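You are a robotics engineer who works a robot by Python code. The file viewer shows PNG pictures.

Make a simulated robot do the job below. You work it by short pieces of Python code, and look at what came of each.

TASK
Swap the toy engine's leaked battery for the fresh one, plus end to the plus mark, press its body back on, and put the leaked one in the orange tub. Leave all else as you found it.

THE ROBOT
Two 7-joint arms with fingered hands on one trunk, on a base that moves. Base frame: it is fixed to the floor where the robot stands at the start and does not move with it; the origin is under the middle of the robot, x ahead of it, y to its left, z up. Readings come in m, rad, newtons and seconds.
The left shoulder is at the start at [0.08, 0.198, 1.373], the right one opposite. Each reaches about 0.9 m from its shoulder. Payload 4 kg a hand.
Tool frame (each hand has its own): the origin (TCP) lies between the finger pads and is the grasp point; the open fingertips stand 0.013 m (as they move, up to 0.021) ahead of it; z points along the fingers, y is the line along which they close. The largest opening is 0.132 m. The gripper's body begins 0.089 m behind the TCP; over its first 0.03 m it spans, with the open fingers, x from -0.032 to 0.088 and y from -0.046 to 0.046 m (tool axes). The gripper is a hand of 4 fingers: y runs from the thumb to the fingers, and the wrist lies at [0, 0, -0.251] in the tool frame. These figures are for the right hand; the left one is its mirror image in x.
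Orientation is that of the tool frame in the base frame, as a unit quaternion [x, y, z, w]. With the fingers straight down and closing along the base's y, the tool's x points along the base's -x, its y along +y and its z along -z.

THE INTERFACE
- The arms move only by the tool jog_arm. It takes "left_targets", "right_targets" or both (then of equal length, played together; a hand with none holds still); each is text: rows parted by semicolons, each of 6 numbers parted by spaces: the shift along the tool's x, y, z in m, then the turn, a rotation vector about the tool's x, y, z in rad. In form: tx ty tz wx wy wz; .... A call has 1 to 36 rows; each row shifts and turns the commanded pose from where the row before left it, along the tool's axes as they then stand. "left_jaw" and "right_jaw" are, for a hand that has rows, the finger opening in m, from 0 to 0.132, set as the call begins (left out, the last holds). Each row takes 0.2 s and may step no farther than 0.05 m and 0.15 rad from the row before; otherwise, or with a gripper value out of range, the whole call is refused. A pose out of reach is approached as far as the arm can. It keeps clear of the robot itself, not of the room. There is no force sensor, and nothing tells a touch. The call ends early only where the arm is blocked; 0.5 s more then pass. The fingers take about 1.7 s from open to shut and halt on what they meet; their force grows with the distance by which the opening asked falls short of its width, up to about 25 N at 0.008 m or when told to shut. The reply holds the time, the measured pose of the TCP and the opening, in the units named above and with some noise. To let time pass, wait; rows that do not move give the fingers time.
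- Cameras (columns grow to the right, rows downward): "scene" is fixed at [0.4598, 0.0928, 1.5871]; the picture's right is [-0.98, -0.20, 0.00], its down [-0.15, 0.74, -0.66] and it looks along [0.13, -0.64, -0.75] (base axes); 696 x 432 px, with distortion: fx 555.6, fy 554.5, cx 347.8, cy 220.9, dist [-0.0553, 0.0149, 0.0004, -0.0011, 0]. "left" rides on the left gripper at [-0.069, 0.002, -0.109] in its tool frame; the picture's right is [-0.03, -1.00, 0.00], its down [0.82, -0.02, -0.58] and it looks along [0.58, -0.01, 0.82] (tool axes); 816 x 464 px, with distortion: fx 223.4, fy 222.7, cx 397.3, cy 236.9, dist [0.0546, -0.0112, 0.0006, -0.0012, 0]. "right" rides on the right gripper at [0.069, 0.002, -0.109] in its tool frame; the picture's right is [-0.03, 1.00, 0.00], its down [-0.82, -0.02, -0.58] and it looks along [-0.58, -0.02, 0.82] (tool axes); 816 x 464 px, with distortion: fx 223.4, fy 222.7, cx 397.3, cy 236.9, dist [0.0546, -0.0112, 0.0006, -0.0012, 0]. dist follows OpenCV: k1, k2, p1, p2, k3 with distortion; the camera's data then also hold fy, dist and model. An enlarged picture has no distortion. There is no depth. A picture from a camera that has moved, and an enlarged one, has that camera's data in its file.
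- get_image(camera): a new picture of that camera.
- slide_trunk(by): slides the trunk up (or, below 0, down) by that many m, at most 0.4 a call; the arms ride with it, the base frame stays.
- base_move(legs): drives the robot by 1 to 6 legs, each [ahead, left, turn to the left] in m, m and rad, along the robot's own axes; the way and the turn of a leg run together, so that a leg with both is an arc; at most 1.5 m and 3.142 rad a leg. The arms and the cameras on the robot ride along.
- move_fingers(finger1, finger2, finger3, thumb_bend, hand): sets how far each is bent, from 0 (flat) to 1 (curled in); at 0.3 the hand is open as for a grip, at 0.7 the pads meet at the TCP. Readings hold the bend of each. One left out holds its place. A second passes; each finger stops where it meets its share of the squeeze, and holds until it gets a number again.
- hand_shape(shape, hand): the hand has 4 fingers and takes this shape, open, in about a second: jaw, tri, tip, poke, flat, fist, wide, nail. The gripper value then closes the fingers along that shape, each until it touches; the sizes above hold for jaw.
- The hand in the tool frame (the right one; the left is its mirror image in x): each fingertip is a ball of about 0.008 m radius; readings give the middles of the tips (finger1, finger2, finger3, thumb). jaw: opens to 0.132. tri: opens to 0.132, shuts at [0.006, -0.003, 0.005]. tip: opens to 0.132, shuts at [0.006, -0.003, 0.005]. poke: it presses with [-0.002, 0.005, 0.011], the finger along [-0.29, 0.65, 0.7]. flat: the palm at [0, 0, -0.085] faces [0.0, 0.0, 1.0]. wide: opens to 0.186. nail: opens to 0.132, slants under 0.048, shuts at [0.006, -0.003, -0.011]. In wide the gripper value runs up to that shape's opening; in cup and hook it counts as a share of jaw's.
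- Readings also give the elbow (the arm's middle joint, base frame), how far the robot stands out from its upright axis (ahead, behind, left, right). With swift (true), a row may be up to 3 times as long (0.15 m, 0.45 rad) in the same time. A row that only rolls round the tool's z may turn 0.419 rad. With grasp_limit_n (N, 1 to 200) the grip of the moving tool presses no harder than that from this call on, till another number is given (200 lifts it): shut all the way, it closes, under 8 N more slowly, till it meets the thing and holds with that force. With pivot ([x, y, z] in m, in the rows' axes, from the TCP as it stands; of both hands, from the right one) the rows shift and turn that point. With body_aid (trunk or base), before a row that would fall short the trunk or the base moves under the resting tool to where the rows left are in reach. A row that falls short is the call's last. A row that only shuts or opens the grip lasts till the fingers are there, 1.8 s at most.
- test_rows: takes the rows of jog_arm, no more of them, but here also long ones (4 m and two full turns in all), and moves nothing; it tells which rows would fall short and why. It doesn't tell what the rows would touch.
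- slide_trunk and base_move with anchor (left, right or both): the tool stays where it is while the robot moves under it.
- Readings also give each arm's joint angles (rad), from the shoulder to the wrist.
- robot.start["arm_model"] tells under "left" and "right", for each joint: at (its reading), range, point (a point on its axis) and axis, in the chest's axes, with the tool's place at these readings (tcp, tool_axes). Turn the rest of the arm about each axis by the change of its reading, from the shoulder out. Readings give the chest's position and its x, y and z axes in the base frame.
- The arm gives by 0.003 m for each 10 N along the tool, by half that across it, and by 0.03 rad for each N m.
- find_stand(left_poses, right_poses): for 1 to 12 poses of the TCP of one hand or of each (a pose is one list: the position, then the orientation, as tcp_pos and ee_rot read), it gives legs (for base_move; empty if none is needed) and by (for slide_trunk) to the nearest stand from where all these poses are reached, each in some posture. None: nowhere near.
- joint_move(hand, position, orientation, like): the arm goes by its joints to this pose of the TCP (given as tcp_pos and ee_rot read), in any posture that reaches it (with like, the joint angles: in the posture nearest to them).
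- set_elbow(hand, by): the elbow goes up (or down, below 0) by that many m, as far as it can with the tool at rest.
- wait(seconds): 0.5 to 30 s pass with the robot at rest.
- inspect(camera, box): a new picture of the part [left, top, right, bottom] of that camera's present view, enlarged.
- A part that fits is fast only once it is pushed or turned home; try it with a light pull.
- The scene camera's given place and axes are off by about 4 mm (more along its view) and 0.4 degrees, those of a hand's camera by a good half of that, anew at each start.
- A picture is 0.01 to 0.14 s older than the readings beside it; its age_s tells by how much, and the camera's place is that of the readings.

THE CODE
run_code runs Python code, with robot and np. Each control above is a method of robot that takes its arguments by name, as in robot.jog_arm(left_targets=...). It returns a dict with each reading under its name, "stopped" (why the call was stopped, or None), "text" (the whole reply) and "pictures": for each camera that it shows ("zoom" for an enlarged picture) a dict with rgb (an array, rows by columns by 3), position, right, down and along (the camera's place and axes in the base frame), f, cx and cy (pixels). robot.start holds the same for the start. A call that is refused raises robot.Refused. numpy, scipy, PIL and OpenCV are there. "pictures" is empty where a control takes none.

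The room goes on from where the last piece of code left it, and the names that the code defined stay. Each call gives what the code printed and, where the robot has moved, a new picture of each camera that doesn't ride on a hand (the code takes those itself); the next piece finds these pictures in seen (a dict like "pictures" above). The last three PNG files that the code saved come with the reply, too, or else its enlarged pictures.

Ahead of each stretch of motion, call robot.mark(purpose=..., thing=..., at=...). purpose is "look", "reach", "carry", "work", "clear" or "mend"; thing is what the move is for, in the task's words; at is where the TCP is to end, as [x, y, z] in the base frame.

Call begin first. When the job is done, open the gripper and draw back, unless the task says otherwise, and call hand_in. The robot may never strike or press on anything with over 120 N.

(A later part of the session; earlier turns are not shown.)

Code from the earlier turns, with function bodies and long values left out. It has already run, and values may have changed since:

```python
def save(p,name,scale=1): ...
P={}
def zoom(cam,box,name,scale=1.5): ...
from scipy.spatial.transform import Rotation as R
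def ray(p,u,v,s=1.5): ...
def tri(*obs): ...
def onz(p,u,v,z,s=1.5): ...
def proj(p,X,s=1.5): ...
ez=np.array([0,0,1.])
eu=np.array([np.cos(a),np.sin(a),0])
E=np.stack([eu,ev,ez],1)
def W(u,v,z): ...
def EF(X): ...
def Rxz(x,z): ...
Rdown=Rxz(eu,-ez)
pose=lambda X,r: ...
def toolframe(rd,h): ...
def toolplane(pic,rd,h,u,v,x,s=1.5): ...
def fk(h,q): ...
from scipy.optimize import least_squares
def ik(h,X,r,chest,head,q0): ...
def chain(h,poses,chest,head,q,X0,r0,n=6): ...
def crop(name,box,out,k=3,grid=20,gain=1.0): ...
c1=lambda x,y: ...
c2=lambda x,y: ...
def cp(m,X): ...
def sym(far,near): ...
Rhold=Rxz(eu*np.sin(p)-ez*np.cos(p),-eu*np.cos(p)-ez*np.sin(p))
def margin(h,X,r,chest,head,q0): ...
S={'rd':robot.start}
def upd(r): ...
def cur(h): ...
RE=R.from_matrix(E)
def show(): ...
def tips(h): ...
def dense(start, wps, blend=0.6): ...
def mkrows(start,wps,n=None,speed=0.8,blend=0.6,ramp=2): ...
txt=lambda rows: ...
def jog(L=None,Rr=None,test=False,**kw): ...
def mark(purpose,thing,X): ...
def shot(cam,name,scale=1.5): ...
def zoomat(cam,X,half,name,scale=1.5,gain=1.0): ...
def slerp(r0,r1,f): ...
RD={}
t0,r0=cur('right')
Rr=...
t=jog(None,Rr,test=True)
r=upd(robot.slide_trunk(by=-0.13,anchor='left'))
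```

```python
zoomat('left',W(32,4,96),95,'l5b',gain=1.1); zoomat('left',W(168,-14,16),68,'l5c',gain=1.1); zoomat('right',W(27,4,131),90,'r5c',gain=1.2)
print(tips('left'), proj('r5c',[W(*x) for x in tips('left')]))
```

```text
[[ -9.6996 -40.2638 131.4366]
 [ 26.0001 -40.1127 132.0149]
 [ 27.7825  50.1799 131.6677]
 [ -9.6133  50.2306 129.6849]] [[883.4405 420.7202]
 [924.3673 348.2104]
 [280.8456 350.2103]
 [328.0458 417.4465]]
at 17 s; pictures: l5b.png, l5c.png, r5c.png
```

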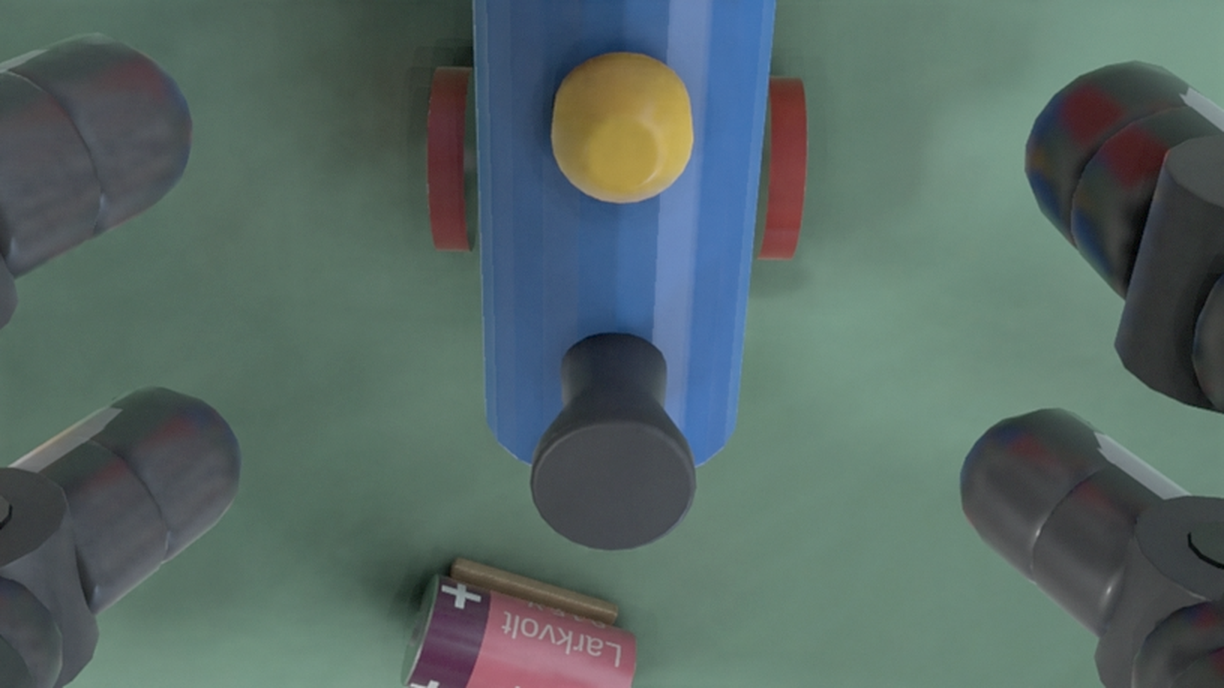

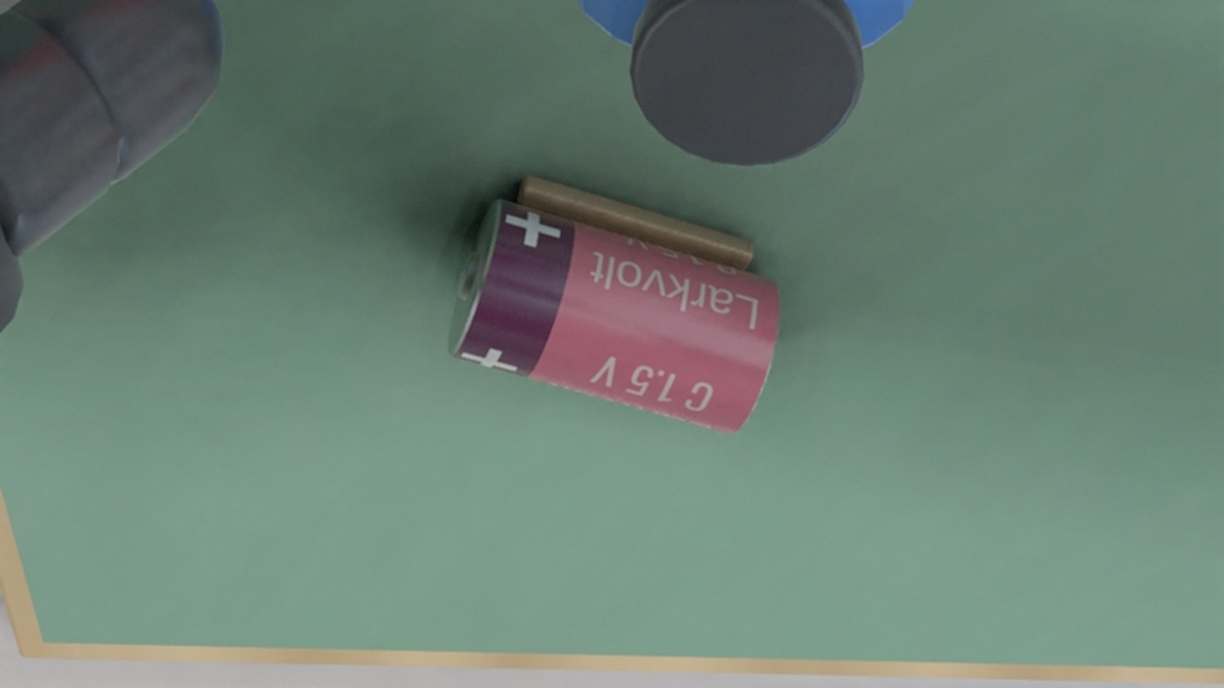

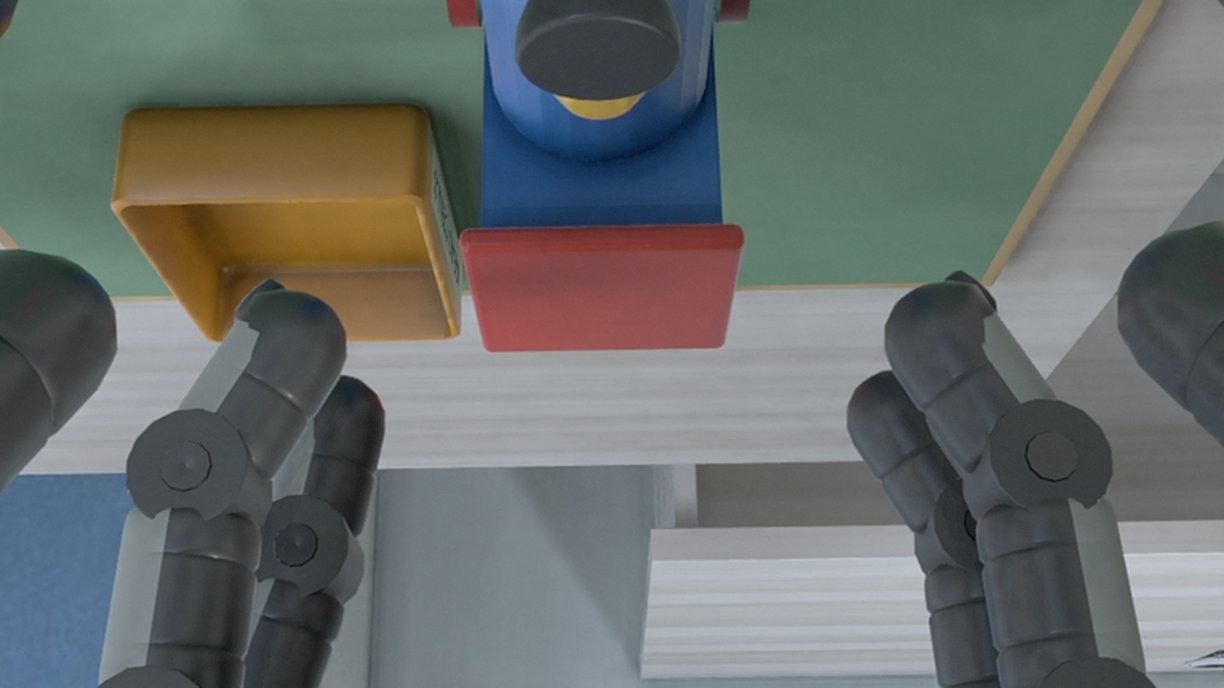

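```python
def camof(name): return {'l':'left','r':'right'}.get(name[0],'scene')
def camR(p):
    M=np.stack([p['right'],p['down'],p['along']],1); return R.from_matrix(M)
CAL={'left':np.zeros(6),'right':np.zeros(6),'scene':np.zeros(6)}
def campose(name,cal=None,extra=None):
    p=P[name]; c=(CAL if cal is None else cal)[camof(name)]
    if extra is not None: c=c+extra
    r=camR(p); return np.array(p['position'])+r.apply(c[:3])/1000, r*R.from_rotvec(np.radians(c[3:]))
def pixdir(name,u,v,s=1.5):
    p=P[name]; o,d=ray(p,u,v,s); dd=np.array([d@p['right'],d@p['down'],d@p['along']]); return dd/np.linalg.norm(dd)
shape0=dict(uc=51.4,zc=104.5,ud=12,zd=89.2,urf=-25,urr=-79,wr=24.7,zr=96,ub=82,wb=23.5,zbt=27.5,zbb=17.5,ubo=70.6,wbo=21.5,zde=28.5,uk=78,zk=54,wh=33,zh=20)
def model(s):
    return dict(chim=(s['uc'],0,s['zc']),dome=(s['ud'],0,s['zd']),roofFN=(s['urf'],-s['wr'],s['zr']),roofFF=(s['urf'],s['wr'],s['zr']),roofRN=(s['urr'],-s['wr'],s['zr']),roofRF=(s['urr'],s['wr'],s['zr']),
      btN=(s['ub'],-s['wb'],s['zbt']),btF=(s['ub'],s['wb'],s['zbt']),bbN=(s['ub'],-s['wb'],s['zbb']),bbF=(s['ub'],s['wb'],s['zbb']),
      rbtN=(-s['ub'],-s['wb'],s['zbt']),rbtF=(-s['ub'],s['wb'],s['zbt']),rbbN=(-s['ub'],-s['wb'],s['zbb']),
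      boN=(s['ubo'],-s['wbo'],s['zde']),boF=(s['ubo'],s['wbo'],s['zde']),knob=(s['uk'],0,s['zk']),whF=(45,-s['wh'],s['zh']),whR=(-45,-s['wh'],s['zh']))
OBS=[('e0','chim',542,165),('e0','dome',475,274),('e0','roofFN',470,383),('e0','roofRN',367,510),('e0','roofRF',240,431),('e0','roofFF',345,306),
('e2','whF',607,494),('e1','whR',707,437),('e2','btN',683,298),('e1','rbtN',505,574),('e1','rbbN',508,610),('e1','rbtF',250,412),('e2','boN',636,331),
('re0','chim',390,503),('re0','dome',538,478),('re0','roofFN',729,478),('re0','roofRN',925,528),('re0','roofRF',820,635),('re0','roofFF',631,589),
('re1','whF',755,196),('re2','whR',569,246),('re1','btN',427,213),('re1','btF',288,461),('re1','bbN',426,151),('re2','rbtN',811,407),('re2','rbbN',791,346),('re1','boN',509,262),
('le0','whF',938,297),('le0','whR',662,29),
('l1z','chim',912,353),('l1z','dome',679,333),('l1z','roofFN',491,486),('l1z','roofRN',206,481),('l1z','roofRF',138,162),('l1z','roofFF',473,168),('l1z','btF',980,184),
('r2z','chim',590,398),('r2z','roofFF',506,602),('r2z','roofFN',683,598),('r2z','btF',477,32),('r2z','btN',691,26),('r2z','boF',494,86),('r2z','boN',675,82),('r2z','knob',585,130),
('r5a','bbF',386,66),('r5a','bbN',809,54),('r5a','btF',382,127),('r5a','btN',814,116),('r5a','boF',420,217),('r5a','boN',779,209),('r5a','knob',602,352),
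('r5b','chim',603,181),('r5b','roofFF',438,404),('r5b','roofFN',777,399),('r5b','roofRF',468,535),('r5b','roofRN',754,530),
('l5a','roofFN',429,529),('l5a','roofFF',800,539),('l5a','roofRN',400,2),('l5a','roofRF',864,12),('l5b','chim',613,484),('l5b','dome',622,157)]
SIL=[('l5b','left',(-18,45.5,5),[(191,125),(183,95),(160,62),(125,40),(185,165)]),('l5b','left',(18,45.5,5),[(240,460),(232,432),(205,400),(165,388),(234,495)]),
('l5b','left',(-18,-45.5,5),[(1025,160),(1035,125),(1065,88),(1110,65),(1035,200)]),('l5b','left',(18,-45.5,5),[(961,485),(970,455),(1000,423),(1045,408),(968,515)]),
('r4z','right',(18,-54.7,5),[(301,485),(294,462),(270,437),(240,427),(296,512)]),('r4z','right',(18,54.7,5),[(933,465),(940,438),(965,413),(995,406),(938,490)]),
('r5c','right',(-18,-54.7,5),[(116,320),(108,290),(80,262),(40,250),(108,360)]),('r5c','right',(-18,54.7,5),[(1118,300),(1126,270),(1155,240),(1195,224),(1125,345)]),
('r5c','left',(18,-45.5,5),[(346,340),(340,318),(320,297),(295,291),(342,365)]),('r5c','left',(18,45.5,5),[(885,330),(892,308),(912,288),(940,281),(888,352)]),
('r5c','left',(-18,-45.5,5),[(384,420),(378,398),(360,380),(345,376)]),('r5c','left',(-18,45.5,5),[(847,415),(853,395),(872,377),(887,371)])]
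# nominal hand-eye from the start pictures
HE={}
for h,nm in (('left','l0'),('right','r0')):
    t,rr=toolframe(robot.start,h); HE[h]=(rr.inv().apply(P[nm]['position']-t),rr.inv()*camR(P[nm])); print(HE[h][0],HE[h][1].as_matrix())
for h,nm in (('left','l5b'),('right','r4z'),('right','r5c')):
    t,rr=cur(h); print(rr.inv().apply(P[nm]['position']-t),np.degrees((HE[h][1].inv()*rr.inv()*camR(P[nm])).as_rotvec()))
gk=lambda nm:(camof(nm),)+tuple(np.round(P[nm]['position'],4))
groups=sorted({gk(o[0]) for o in OBS+SIL if camof(o[0])!='scene'}); print(groups)
def toolfrom(nm,extra):
    h=camof(nm); o,r=campose(nm,{h:np.zeros(6)},extra); rt=r*HE[h][1].inv(); return o-rt.apply(HE[h][0]),rt
keys=list(shape0); DIRS=[pixdir(o[0],o[2],o[3]) for o in OBS]; SD=[np.array([pixdir(s_[0],*uv) for uv in s_[3]]) for s_ in SIL]
def unpack(x):
    return x[:3],dict(zip(keys,x[3:3+len(keys)])),{'left':x[22:28],'right':x[28:34],'scene':x[34:40]},x[40],{g:x[41+6*i:47+6*i] for i,g in enumerate(groups)}
def res(x):
    ps,s,cal,rad,ex=unpack(x); M=model(s); Rz=R.from_euler('z',ps[2],degrees=True); out=[]
    cp_={nm:campose(nm,cal,ex.get(gk(nm))) for nm in {o[0] for o in OBS+SIL}}
    for (nm,k,u,v),d in zip(OBS,DIRS):
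        X=W(*(Rz.apply(M[k])+[ps[0],ps[1],0])); o,r=cp_[nm]; c=r.inv().apply(X-o)*1000
        out+=list((c[:2]-d[:2]*c[2]/d[2])/(0.5 if camof(nm)!='scene' else 0.7))
    for (nm,h,tp,uvs),D in zip(SIL,SD):
        ref=nm if camof(nm)==h else 'l5b'; t,rt=toolfrom(ref,ex[gk(ref)]); X=t+rt.apply(np.array(tp)/1000); o,r=cp_[nm]; c=r.inv().apply(X-o)*1000
        out+=list((np.linalg.norm(np.cross(D,c),axis=1)-rad)/0.6)
    out+=list(cal['left']/[2,2,2.5,.25,.25,.25])+list(cal['right']/[2,2,2.5,.25,.25,.25])+list(cal['scene']/[4,4,6,.4,.4,.4])+[(rad-8)/0.3]
    for g in groups: out+=list(ex[g]/[.7,.7,.7,.15,.15,.15])
    return np.array(out)
x0=np.r_[0,3,0,[shape0[k] for k in keys],np.zeros(18),8,np.zeros(6*len(groups))]
sol=least_squares(res,x0,loss='soft_l1'); ps,SH,cal,rad,ex=unpack(sol.x)
sd=np.sqrt(np.diag(np.linalg.inv(sol.jac.T@sol.jac)))
print(ps,sd[:3],{k:round(float(v),1) for k,v in SH.items()},cal,rad,np.sqrt((sol.fun**2).mean()),np.abs(sol.fun).max(),sd[3:22])
for g in groups: print(g,ex[g].round(2))
```

```text
[-0.0693  0.0005 -0.1094] [[-0.0259  0.8154  0.5784]
 [-0.9997 -0.0219 -0.0138]
 [ 0.0014 -0.5785  0.8157]]
[ 0.0685  0.0012 -0.1086] [[-0.0257 -0.8155 -0.5782]
 [ 0.9997 -0.0209 -0.0149]
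 [ 0.     -0.5783  0.8158]]
[-0.0682  0.004  -0.11  ] [ 0.1264 -0.0017  0.0864]
[ 0.0679  0.0001 -0.1095] [ 0.0693  0.0696 -0.1345]
[ 0.0679  0.0001 -0.1095] [ 0.0693  0.0696 -0.1345]
[('left', np.float64(0.5242), np.float64(-0.0512), np.float64(1.0272)), ('left', np.float64(0.6134), np.float64(-0.3005), np.float64(0.9966)), ('left', np.float64(0.6179), np.float64(-0.3673), np.float64(1.0264)), ('right', np.float64(0.2055), np.float64(-0.4175), np.float64(1.0822)), ('right', np.float64(0.5058), np.float64(-0.5661), np.float64(1.0455)), ('right', np.float64(0.5058), np.float64(-0.5651), np.float64(0.9548))]
[ 0.047   5.4637 -0.0009] [0.6384 0.7204 0.1423] {'uc': 51.5, 'zc': 100.6, 'ud': 11.9, 'zd': 85.6, 'urf': -24.4, 'urr': -79.2, 'wr': 25.4, 'zr': 93.1, 'ub': 82.0, 'wb': 23.5, 'zbt': 23.6, 'zbb': 14.0, 'ubo': 71.3, 'wbo': 20.7, 'zde': 24.7, 'uk': 78.9, 'zk': 53.9, 'wh': 32.5, 'zh': 16.7} {'left': array([-1.0033,  2.3904, -2.8448,  0.1792, -0.031 , -0.1236]), 'right': array([-1.3035,  0.9216,  3.4359,  0.0436, -0.037 ,  0.135 ]), 'scene': array([-0.256 ,  0.0588,  4.3468,  0.0536, -0.272 ,  0.1543])} 8.133915131346697 0.5319866363237165 2.2466432791052537 [0.4321 0.716  0.4198 0.8796 0.3644 0.485  0.1581 0.7263 0.2907 0.1824
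 0.8737 0.9212 0.4635 0.2523 0.9708 1.8331 2.458  0.5558 0.9923]
('left', np.float64(0.5242), np.float64(-0.0512), np.float64(1.0272)) [ 0.15 -0.08 -0.09  0.04  0.01 -0.01]
('left', np.float64(0.6134), np.float64(-0.3005), np.float64(0.9966)) [ 1.57 -0.64  0.14  0.05  0.09 -0.05]
('left', np.float64(0.6179), np.float64(-0.3673), np.float64(1.0264)) [ 0.11 -0.41  0.    0.06  0.01  0.01]
('right', np.float64(0.2055), np.float64(-0.4175), np.float64(1.0822)) [-0.15  0.1  -0.22 -0.04 -0.04  0.  ]
('right', np.float64(0.5058), np.float64(-0.5661), np.float64(1.0455)) [ 1.01  0.27 -0.13 -0.03  0.2   0.06]
('right', np.float64(0.5058), np.float64(-0.5651), np.float64(0.9548)) [0.91 0.09 0.   0.03 0.06 0.01]
at 17 s; pictures: none, as the robot has not moved
```

```python
HE['left']=(np.array([-0.069,0.002,-0.109]),HE['left'][1]); HE['right']=(np.array([0.069,0.002,-0.109]),HE['right'][1])
sol=least_squares(res,sol.x,loss='soft_l1'); ps,SH,cal,rad,ex=unpack(sol.x)
print(ps,{k:round(float(v),1) for k,v in SH.items()},cal,rad,np.sqrt((sol.fun**2).mean()),np.abs(sol.fun).max())
for g in groups: print(g[0],ex[g].round(2))
CAL.update(cal)
O=W(ps[0],ps[1],0); print(O); show()
def cray(nm,u,v,s=1.5):
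    o,r=campose(nm); return o,r.apply(pixdir(nm,u,v,s))
def cz(nm,u,v,z,s=1.5):
    o,d=cray(nm,u,v,s); return EF(o+d*(0.75+z/1000-o[2])/d[2])
def ctri(*obs):
    A=np.zeros((3,3));b=np.zeros(3);rs=[cray(*o) for o in obs]
    for o,d in rs:
        M=np.eye(3)-np.outer(d,d);A+=M;b+=M@o
    x=np.linalg.solve(A,b); return EF(x).round(1),np.round([1000*np.linalg.norm(np.cross(x-o,d)) for o,d in rs],1)
def cproj(nm,Xe,s=1.5):
    o,r=campose(nm); M=r.as_matrix(); p=dict(P[nm]); p.update(position=o,right=M[:,0],down=M[:,1],along=M[:,2])
    return proj(p,[W(*x) for x in np.atleast_2d(Xe)],s)
print('nub',ctri(('b0',634,440),('rb0',670,234),('le0',1127,609),('l5c',465,276)))
print('mat corner',ctri(('s0',473,267,1),('r0',469,294),('l0',1135,339),('l5c',22,657)))
```

```text
[0.3585 5.9401 0.0313] {'uc': 51.5, 'zc': 101.1, 'ud': 12.0, 'zd': 86.1, 'urf': -24.3, 'urr': -79.0, 'wr': 25.3, 'zr': 93.6, 'ub': 81.9, 'wb': 23.4, 'zbt': 24.3, 'zbb': 14.6, 'ubo': 71.1, 'wbo': 20.6, 'zde': 25.3, 'uk': 78.7, 'zk': 54.4, 'wh': 32.5, 'zh': 17.4} {'left': array([ 0.4845,  2.3716, -3.2544,  0.1518, -0.0275, -0.1772]), 'right': array([-2.1068,  1.1103,  3.817 ,  0.0327, -0.0151,  0.1274]), 'scene': array([-0.1637, -0.1292,  5.2378,  0.0795, -0.2955,  0.1459])} 8.127792803164084 0.5407692859247639 1.696256802634423
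left [ 0.08 -0.12 -0.07  0.04  0.   -0.02]
left [ 0.64 -0.32  0.5   0.02  0.06 -0.05]
left [-0.56 -0.58 -0.07  0.09 -0.07 -0.03]
right [-0.09  0.26 -0.16 -0.08 -0.03 -0.01]
right [ 1.14  0.19 -0.26  0.    0.22  0.06]
right [ 1.06  0.11 -0.31  0.04  0.08  0.02]
[ 0.5939 -0.3574  0.75  ]
left [  8.4  -0.6 136.7] rot vs down [-0.22 -0.13 -0.24] gap 0.0751 q [-0.553, 0.581, -0.086, 1.571, 1.826, 2.887, -0.756] bend [0.47, 0.47, 0.47, 0.48]
right [110.1  -1.5 147.6] rot vs down [ 0.17 31.84  0.21] gap 0.0934 q [0.229, -0.152, 1.047, 0.988, 2.693, 2.566, -1.077] bend [0.41, 0.41, 0.41, 0.43]
t 17.3 chest [0.1582, -0.113, 1.2973] [0.155, -0.1083, -0.413]
nub (array([159.5, -43. ,  13.8]), array([1.5, 0.6, 0.1, 0.9]))
mat corner (array([ 275.3, -138.3,    0.1]), array([3.1, 2.4, 0.3, 0.9]))
at 17 s; pictures: none, as the robot has not moved
```

```python
def holdpose(pd,u=78.5,z=19.0):
    p=np.radians(pd); r=Rxz(eu*np.sin(p)-ez*np.cos(p),-eu*np.cos(p)-ez*np.sin(p))
    return W(u,0,z)-r.apply([0.018,0,0.005]),r
Xh,Rh=holdpose(62); print(EF(Xh))
Rr=mkrows(cur('right'),[(Xh-Rh.apply([0,0,0.04]),Rh),(Xh,Rh)],n=8)
jog(None,Rr,test=True)
for dz in (0,-0.03,-0.05):
    chest=np.array(S['rd']['chest position'])+[0,0,dz]
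    for h,X,r_,q0_ in [('right',Xh,Rh,[0.1,0.3,0.3,1.45,2.7,2.4,-0.9]),('left',W(8,0,100),Rdown,[-0.43,0.44,0.2,1.66,2.18,2.47,-0.53]),('left',W(-130,-80,90),Rdown,[0,0.2,0.5,1.2,2.2,2.4,-0.6])]:
        b=margin(h,X,r_,chest,-0.408,np.array(q0_)); print(dz,h,round(b[0],2),b[1].round(2),b[2].round())
```

```text
[64.9543  0.     31.8652]
TEST: every row is in reach
right fingertips at the last pose, as now bent (base frame): [[0.513, -0.409, 0.77], [0.525, -0.38, 0.787], [0.626, -0.422, 0.787], [0.614, -0.451, 0.769]]
0 right 0.03 [ 0.09  0.34 -0.2   1.62  2.83  2.25 -0.81] [ 151. -305.  229.]
0 left 0.55 [-0.55  0.2   0.7   0.93  2.29  2.32 -0.29] [-155. -257.  307.]
0 left 0.5 [-0.35 -0.48  1.15  1.19  2.26  2.36 -0.52] [-236. -363.  289.]
-0.03 right 0.12 [ 0.09  0.36 -0.2   1.71  2.75  2.4  -0.86] [ 152. -301.  200.]
-0.03 left 0.56 [-0.55  0.12  1.    0.7   2.3   2.3  -0.27] [-155. -257.  311.]
-0.03 left 0.36 [-0.35 -0.53  1.3   1.13  2.2   2.44 -0.58] [-236. -361.  277.]
-0.05 right 0.18 [ 0.09  0.37 -0.2   1.76  2.68  2.5  -0.9 ] [ 152. -297.  182.]
-0.05 left 0.51 [-0.55  0.1   1.15  0.57  2.31  2.29 -0.27] [-155. -257.  312.]
-0.05 left 0.29 [-0.35 -0.51  1.3   1.17  2.1   2.57 -0.68] [-234. -357.  258.]
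at 17 s; pictures: scene
```

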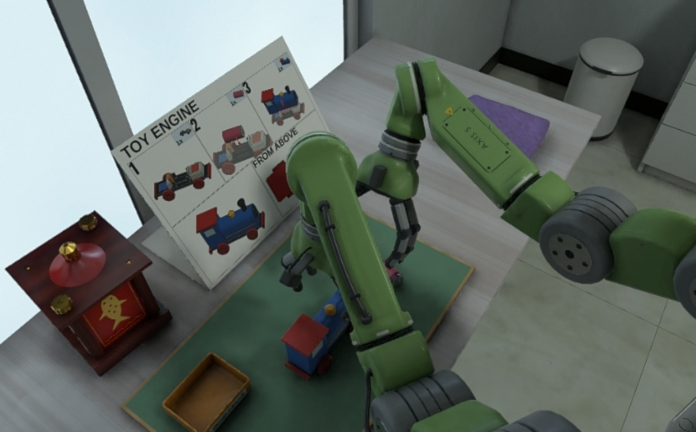

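```python
mark('reach',"toy engine's chassis and body",Xh)
upd(robot.slide_trunk(by=-0.03)); show()
Xb=W(8,0,49)
Rr=mkrows(cur('right'),[(Xh-Rh.apply([0,0,0.04]),Rh),(Xh,Rh)],n=8)
Lr=mkrows(cur('left'),[(Xb,Rdown)],n=8)
t=jog(Lr,Rr,test=True)
if 'every row' in t['text']:
    jog(Lr,Rr,left_jaw=0.066,right_jaw=0.084); show()
    print(tips('left').round(1),tips('right').round(1))
    zoomat('right',W(70,0,35),230,'r6',gain=1.1); zoomat('left',W(20,0,60),260,'l6',gain=1.1); zoomat('scene',W(20,0,40),70,'s6',gain=1.1)
```

```text
left [  8.3  -2.6 107.9] rot vs down [-0.25  0.03 -0.4 ] gap 0.0751 q [-0.555, 0.585, -0.094, 1.573, 1.841, 2.869, -0.738] bend [0.47, 0.47, 0.47, 0.48]
right [109.9  -2.2 119.2] rot vs down [ 0.17 31.84  0.21] gap 0.0934 q [0.229, -0.15, 1.038, 0.993, 2.697, 2.56, -1.073] bend [0.41, 0.41, 0.41, 0.43]
t 18.4 chest [0.1587, -0.1123, 1.2693] [0.1551, -0.1083, -0.413]
TEST: every row is in reach
left fingertips at the last pose, as now bent (base frame): [[0.557, -0.332, 0.793], [0.543, -0.365, 0.793], [0.626, -0.399, 0.793], [0.64, -0.366, 0.792]]
right fingertips at the last pose, as now bent (base frame): [[0.514, -0.41, 0.768], [0.526, -0.38, 0.785], [0.627, -0.422, 0.785], [0.615, -0.451, 0.767]]
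left [ 6.7  0.9 49.3] rot vs down [-0.25 -0.38  0.27] gap 0.0654 q [-0.548, 0.579, -0.183, 1.503, 2.215, 2.433, -0.365] bend [0.5, 0.5, 0.5, 0.5]
right [64.2  1.1 31.6] rot vs down [-0.09 28.03  0.24] gap 0.0823 q [0.089, -0.108, 0.789, 1.045, 2.866, 2.187, -0.789] bend [0.45, 0.45, 0.45, 0.46]
t 20.4 chest [0.1591, -0.1122, 1.2693] [0.155, -0.1083, -0.413]
[[-11.5 -40.1  44.7]
 [ 24.5 -40.1  44. ]
 [ 24.4  41.7  44.7]
 [-11.7  41.8  43.7]] [[ 78.  -48.1  17.5]
 [ 45.8 -48.9  34.4]
 [ 45.4  50.7  34. ]
 [ 77.6  50.9  18.7]]
at 20 s; pictures: scene, r6.png, l6.png, s6.png
```

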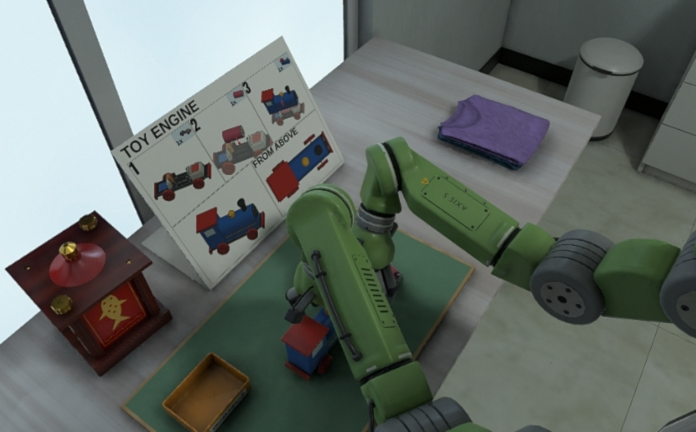

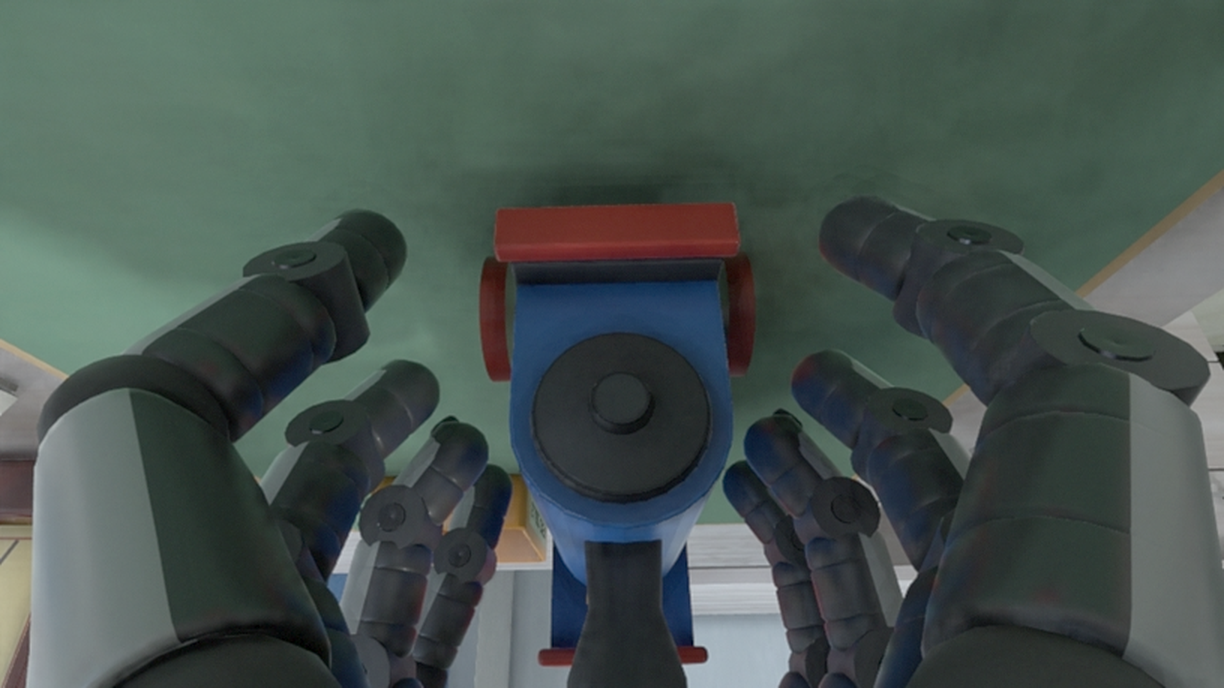

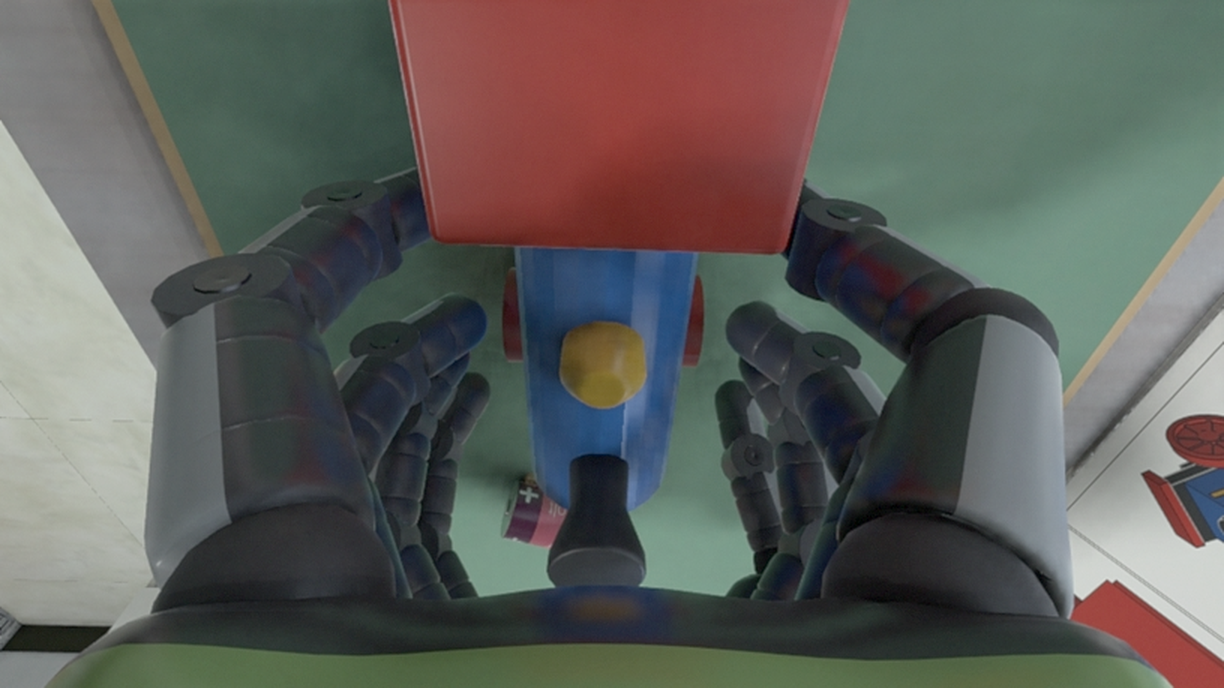

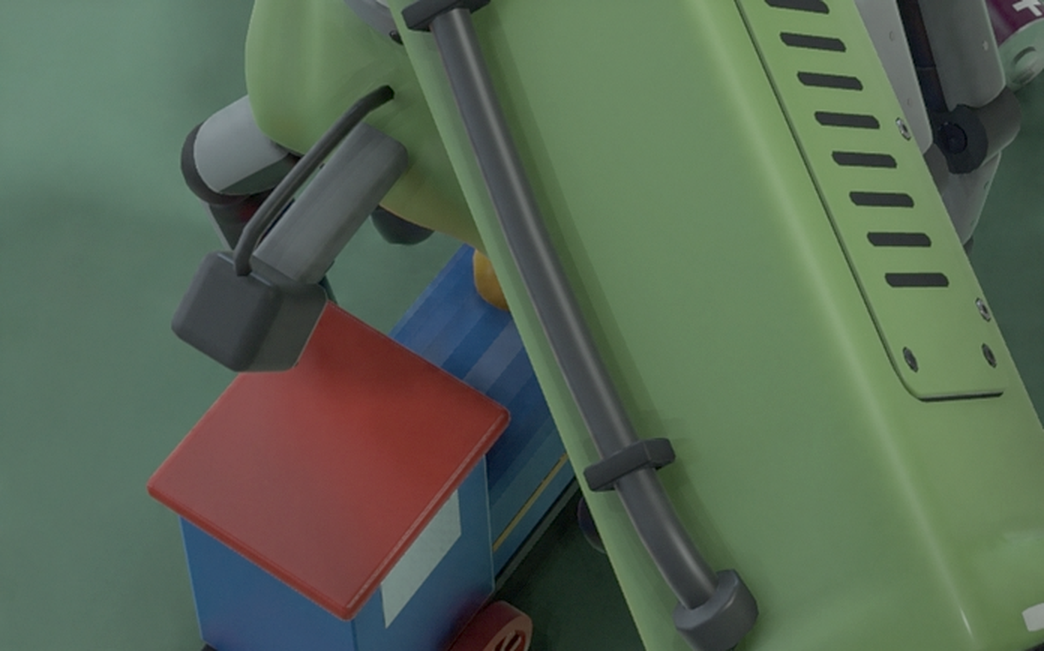

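```python
MD=model(SH)
def camtool(h):
    c=CAL[h]; return HE[h][0]+HE[h][1].apply(c[:3])/1000, HE[h][1]*R.from_rotvec(np.radians(c[3:]))
def fitpose(obs,x0=None,prior=(50,50,50,0.3,0.3,10),mean=None):
    # obs: (picture, point in the thing's frame [mm], u, v); returns the thing's place and turn in the engine frame
    D=[pixdir(o[0],o[2],o[3]) for o in obs]; C={o[0]:campose(o[0]) for o in obs}
    x0=np.zeros(6) if x0 is None else np.array(x0,float); mean=x0 if mean is None else np.array(mean)
    def f(x):
        rr=R.from_rotvec(np.radians(x[3:])); out=[]
        for (nm,k,u,v),d in zip(obs,D):
            pt=MD[k] if isinstance(k,str) else k
            o,r=C[nm]; c=r.inv().apply(W(*(rr.apply(pt)+x[:3]))-o)*1000; out+=list((c[:2]-d[:2]*c[2]/d[2])/0.3)
        return np.r_[out,(x-mean)/np.array(prior)]
    s=least_squares(f,x0); print('pose',s.x.round(2),'rms mm',round(0.3*np.sqrt((s.fun[:-6]**2).mean()),2)); return s.x
def toolof(nm):
    t,r=toolfrom(nm,None); return EF(t).round(1),np.degrees((RE.inv()*r*Rdown.inv()*RE).as_rotvec()).round(2)
fitpose([('r6','bbF',497,209),('r6','bbN',734,202),('r6','btF',495,252),('r6','btN',739,245),('r6','boF',517,285),('r6','boN',718,281),('r6','roofFF',538,660),('r6','roofFN',708,657)]); print(toolof('r6'))
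fitpose([('l6','roofFN',432,242),('l6','roofFF',791,254),('l6','dome',603,385),('l6','chim',597,568)]); print(toolof('l6'))
```

```text
pose [ 0.97  0.76 -2.1   0.   -0.18 -0.06] rms mm 0.22
(array([65.8,  1.8, 31.8]), array([-0.15, 27.94,  0.13]))
pose [-1.   -0.78  0.54 -0.04  0.76 -0.44] rms mm 0.49
(array([ 9.4, -0.2, 49.9]), array([-0.03, -0.39,  0.24]))
at 20 s; pictures: none, as the robot has not moved
```

```python
def rel(h,d_e,rv=None):
    t,r=cur(h); row=np.zeros(6); row[:3]=r.inv().apply(E@np.array(d_e,float)/1000)
    if rv is not None: row[3:]=r.inv().apply(E@np.radians(rv))
    return row
Z=np.zeros(6)
mark('reach',"toy engine's chassis and body",Xh)
jog([Z,Z,Z],[rel('right',(0,-0.7,-1.3)),Z,Z],left_jaw=0,right_jaw=0); show()
print(tips('left').round(1),tips('right').round(1))
zoomat('right',W(70,0,35),200,'r7',gain=1.1); zoomat('left',W(20,0,60),230,'l7',gain=1.1)
```

```text
left [ 6.6  1.  49.3] rot vs down [-0.1  -0.35  0.27] gap 0.0432 q [-0.548, 0.579, -0.18, 1.51, 2.201, 2.452, -0.379] bend [0.57, 0.57, 0.57, 0.58]
right [65.9 -0.2 30.4] rot vs down [ 0.   27.96  0.08] gap 0.0636 q [0.091, -0.108, 0.78, 1.065, 2.859, 2.203, -0.794] bend [0.51, 0.51, 0.51, 0.51]
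t 21.4 chest [0.1584, -0.1129, 1.2657] [0.155, -0.1083, -0.413]
[[-11.1 -29.2  44.2]
 [ 25.2 -28.7  44.5]
 [ 24.7  30.6  44.3]
 [-11.7  29.9  44.7]] [[ 79.8 -40.2  18. ]
 [ 48.1 -40.7  34.7]
 [ 47.9  40.1  34.4]
 [ 78.9  39.1  17.4]]
at 22 s; pictures: scene, r7.png, l7.png
```

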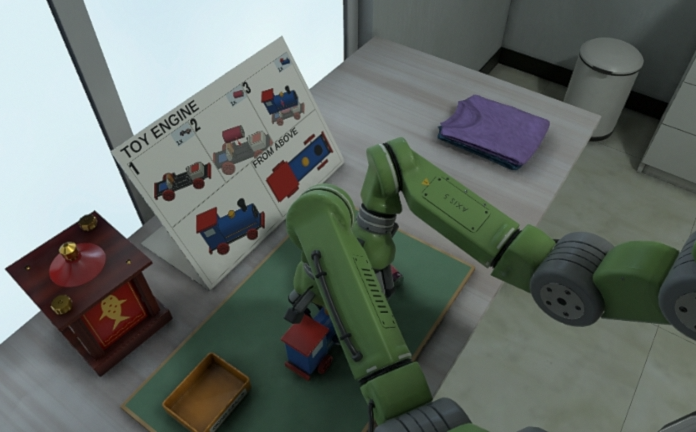

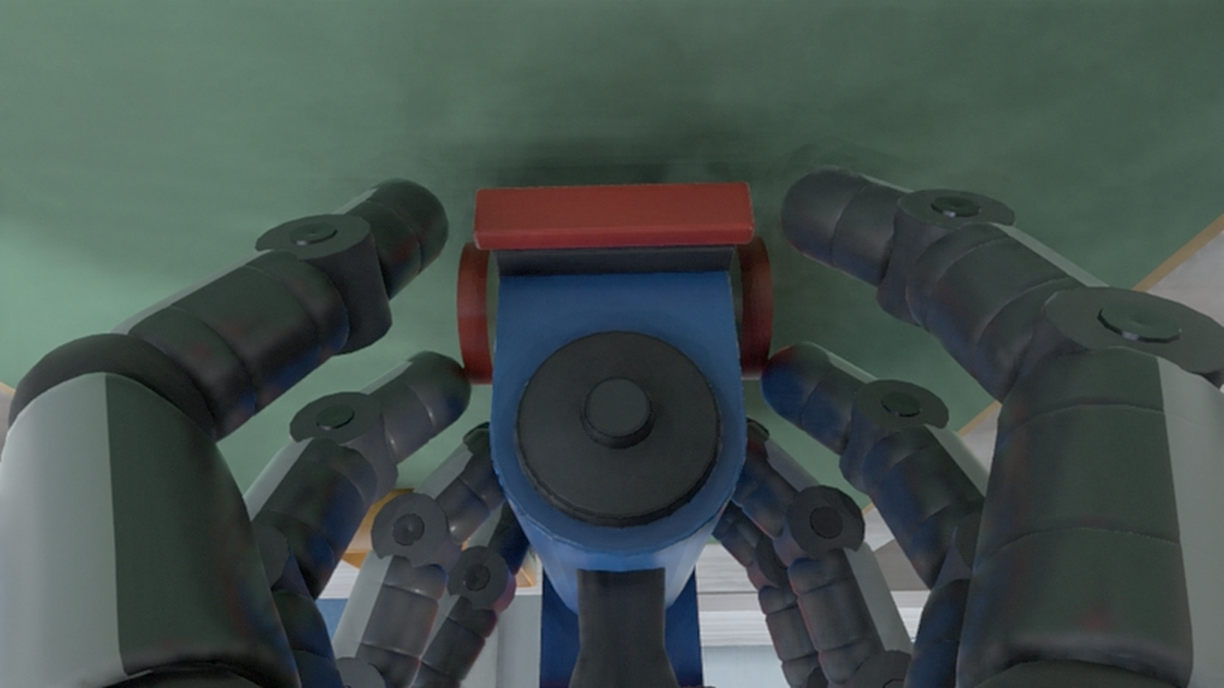

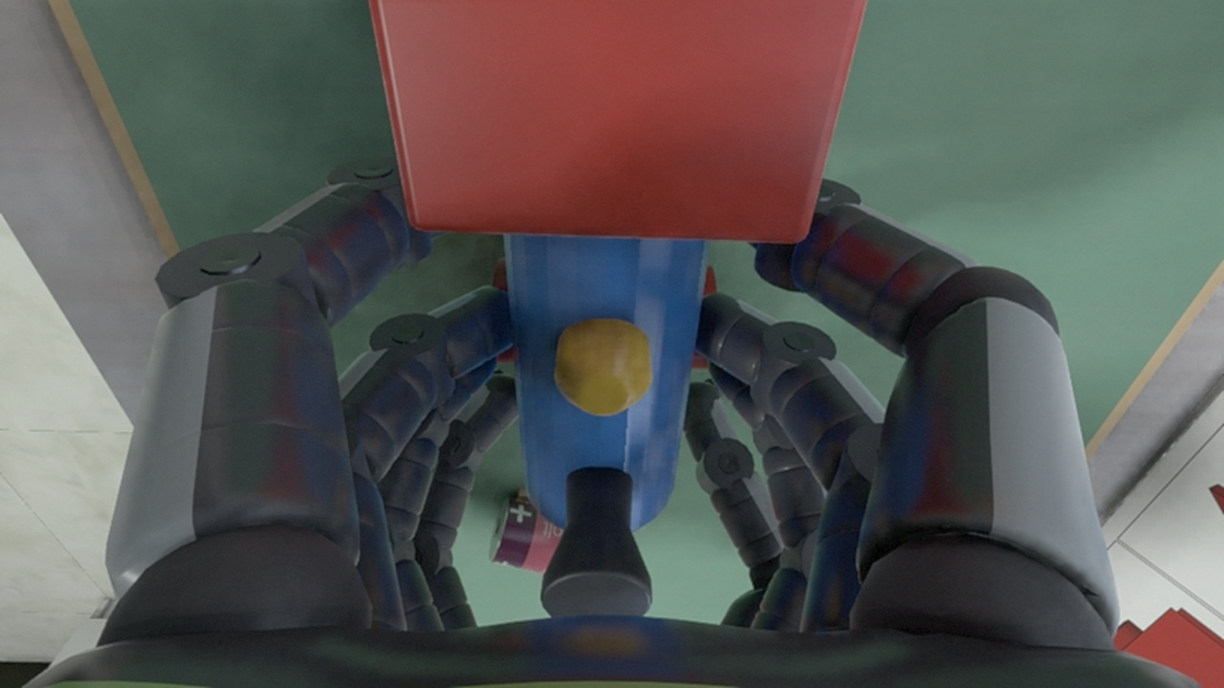

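```python
mark('reach',"toy engine's chassis",Xh)
r=upd(robot.move_fingers(finger1=0.68,finger2=0.68,finger3=0.68,thumb_bend=0.68,hand='right')); show()
print(tips('right').round(1))
zoomat('right',W(70,0,35),200,'r8',gain=1.1)
```

```text
left [ 7.8 -0.5 48.5] rot vs down [-0.29 -0.22  0.01] gap 0.037 q [-0.548, 0.579, -0.18, 1.506, 2.203, 2.449, -0.38] bend [0.59, 0.59, 0.6, 0.59]
right [66.3  1.7 33.6] rot vs down [ 0.23 28.1   0.14] gap 0.0444 q [0.094, -0.105, 0.785, 1.063, 2.857, 2.211, -0.799] bend [0.54, 0.51, 0.54, 0.64]
t 22.8 chest [0.1579, -0.1126, 1.2658] [0.1551, -0.1083, -0.413]
[[ 77.  -30.1  16. ]
 [ 46.6 -35.5  33.7]
 [ 45.3  34.7  33.3]
 [ 78.9  28.8  17.1]]
at 23 s; pictures: scene, r8.png
```

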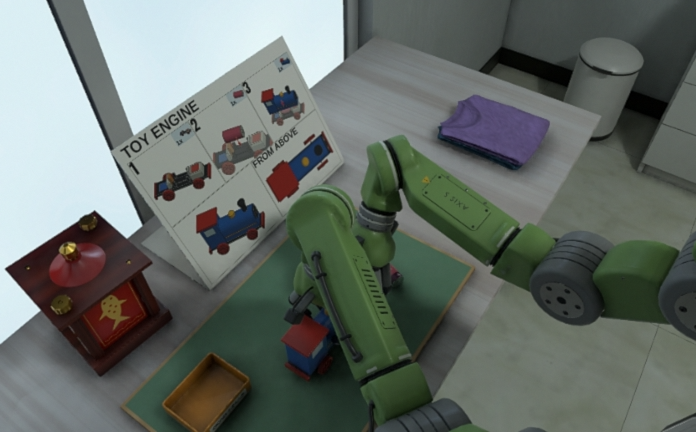

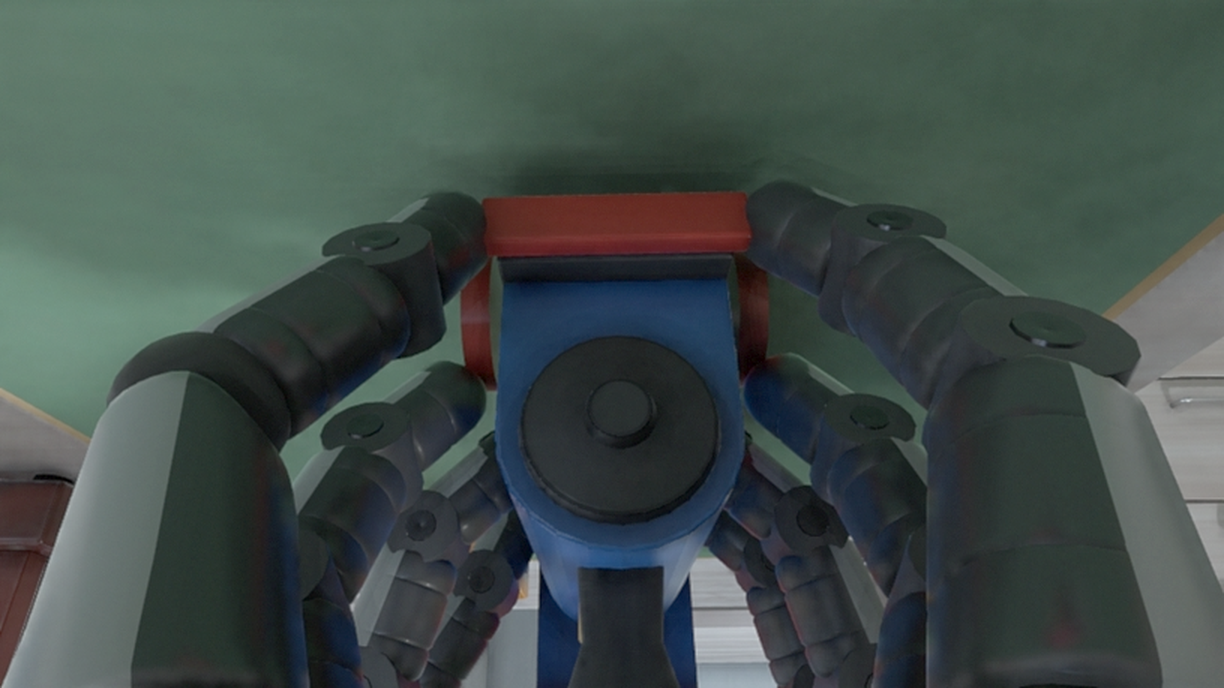

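```python
zoomat('left',W(20,0,60),230,'l8',gain=1.1); RD['grip1']=S['rd']
mark('work',"toy engine's body",W(8,0,63))
jog([rel('left',(0,0,dz)) for dz in (1.5,2.5,3,3.5,3.5)]); show()
print(tips('right').round(1),tips('left').round(1))
zoomat('right',W(70,0,35),200,'r9',gain=1.1); zoomat('scene',W(-50,0,40),45,'s9',gain=1.1)
```

```text
left [ 7.9  1.4 62.6] rot vs down [-0.1  -0.35  0.27] gap 0.037 q [-0.548, 0.579, -0.161, 1.527, 2.145, 2.524, -0.436] bend [0.59, 0.59, 0.6, 0.59]
right [66.2  1.6 33.7] rot vs down [ 0.2  28.26  0.14] gap 0.0444 q [0.094, -0.103, 0.784, 1.063, 2.859, 2.211, -0.799] bend [0.54, 0.51, 0.54, 0.64]
t 24.1 chest [0.1587, -0.1119, 1.2661] [0.155, -0.1083, -0.413]
[[ 77.2 -31.3  15.7]
 [ 46.5 -35.5  33.9]
 [ 45.2  34.7  33.4]
 [ 78.7  28.8  17.2]] [[-10.2 -25.6  58.2]
 [ 26.1 -26.3  57.2]
 [ 26.2  27.   59.2]
 [-10.6  26.2  57.5]]
at 24 s; pictures: scene, l8.png, r9.png, s9.png
```

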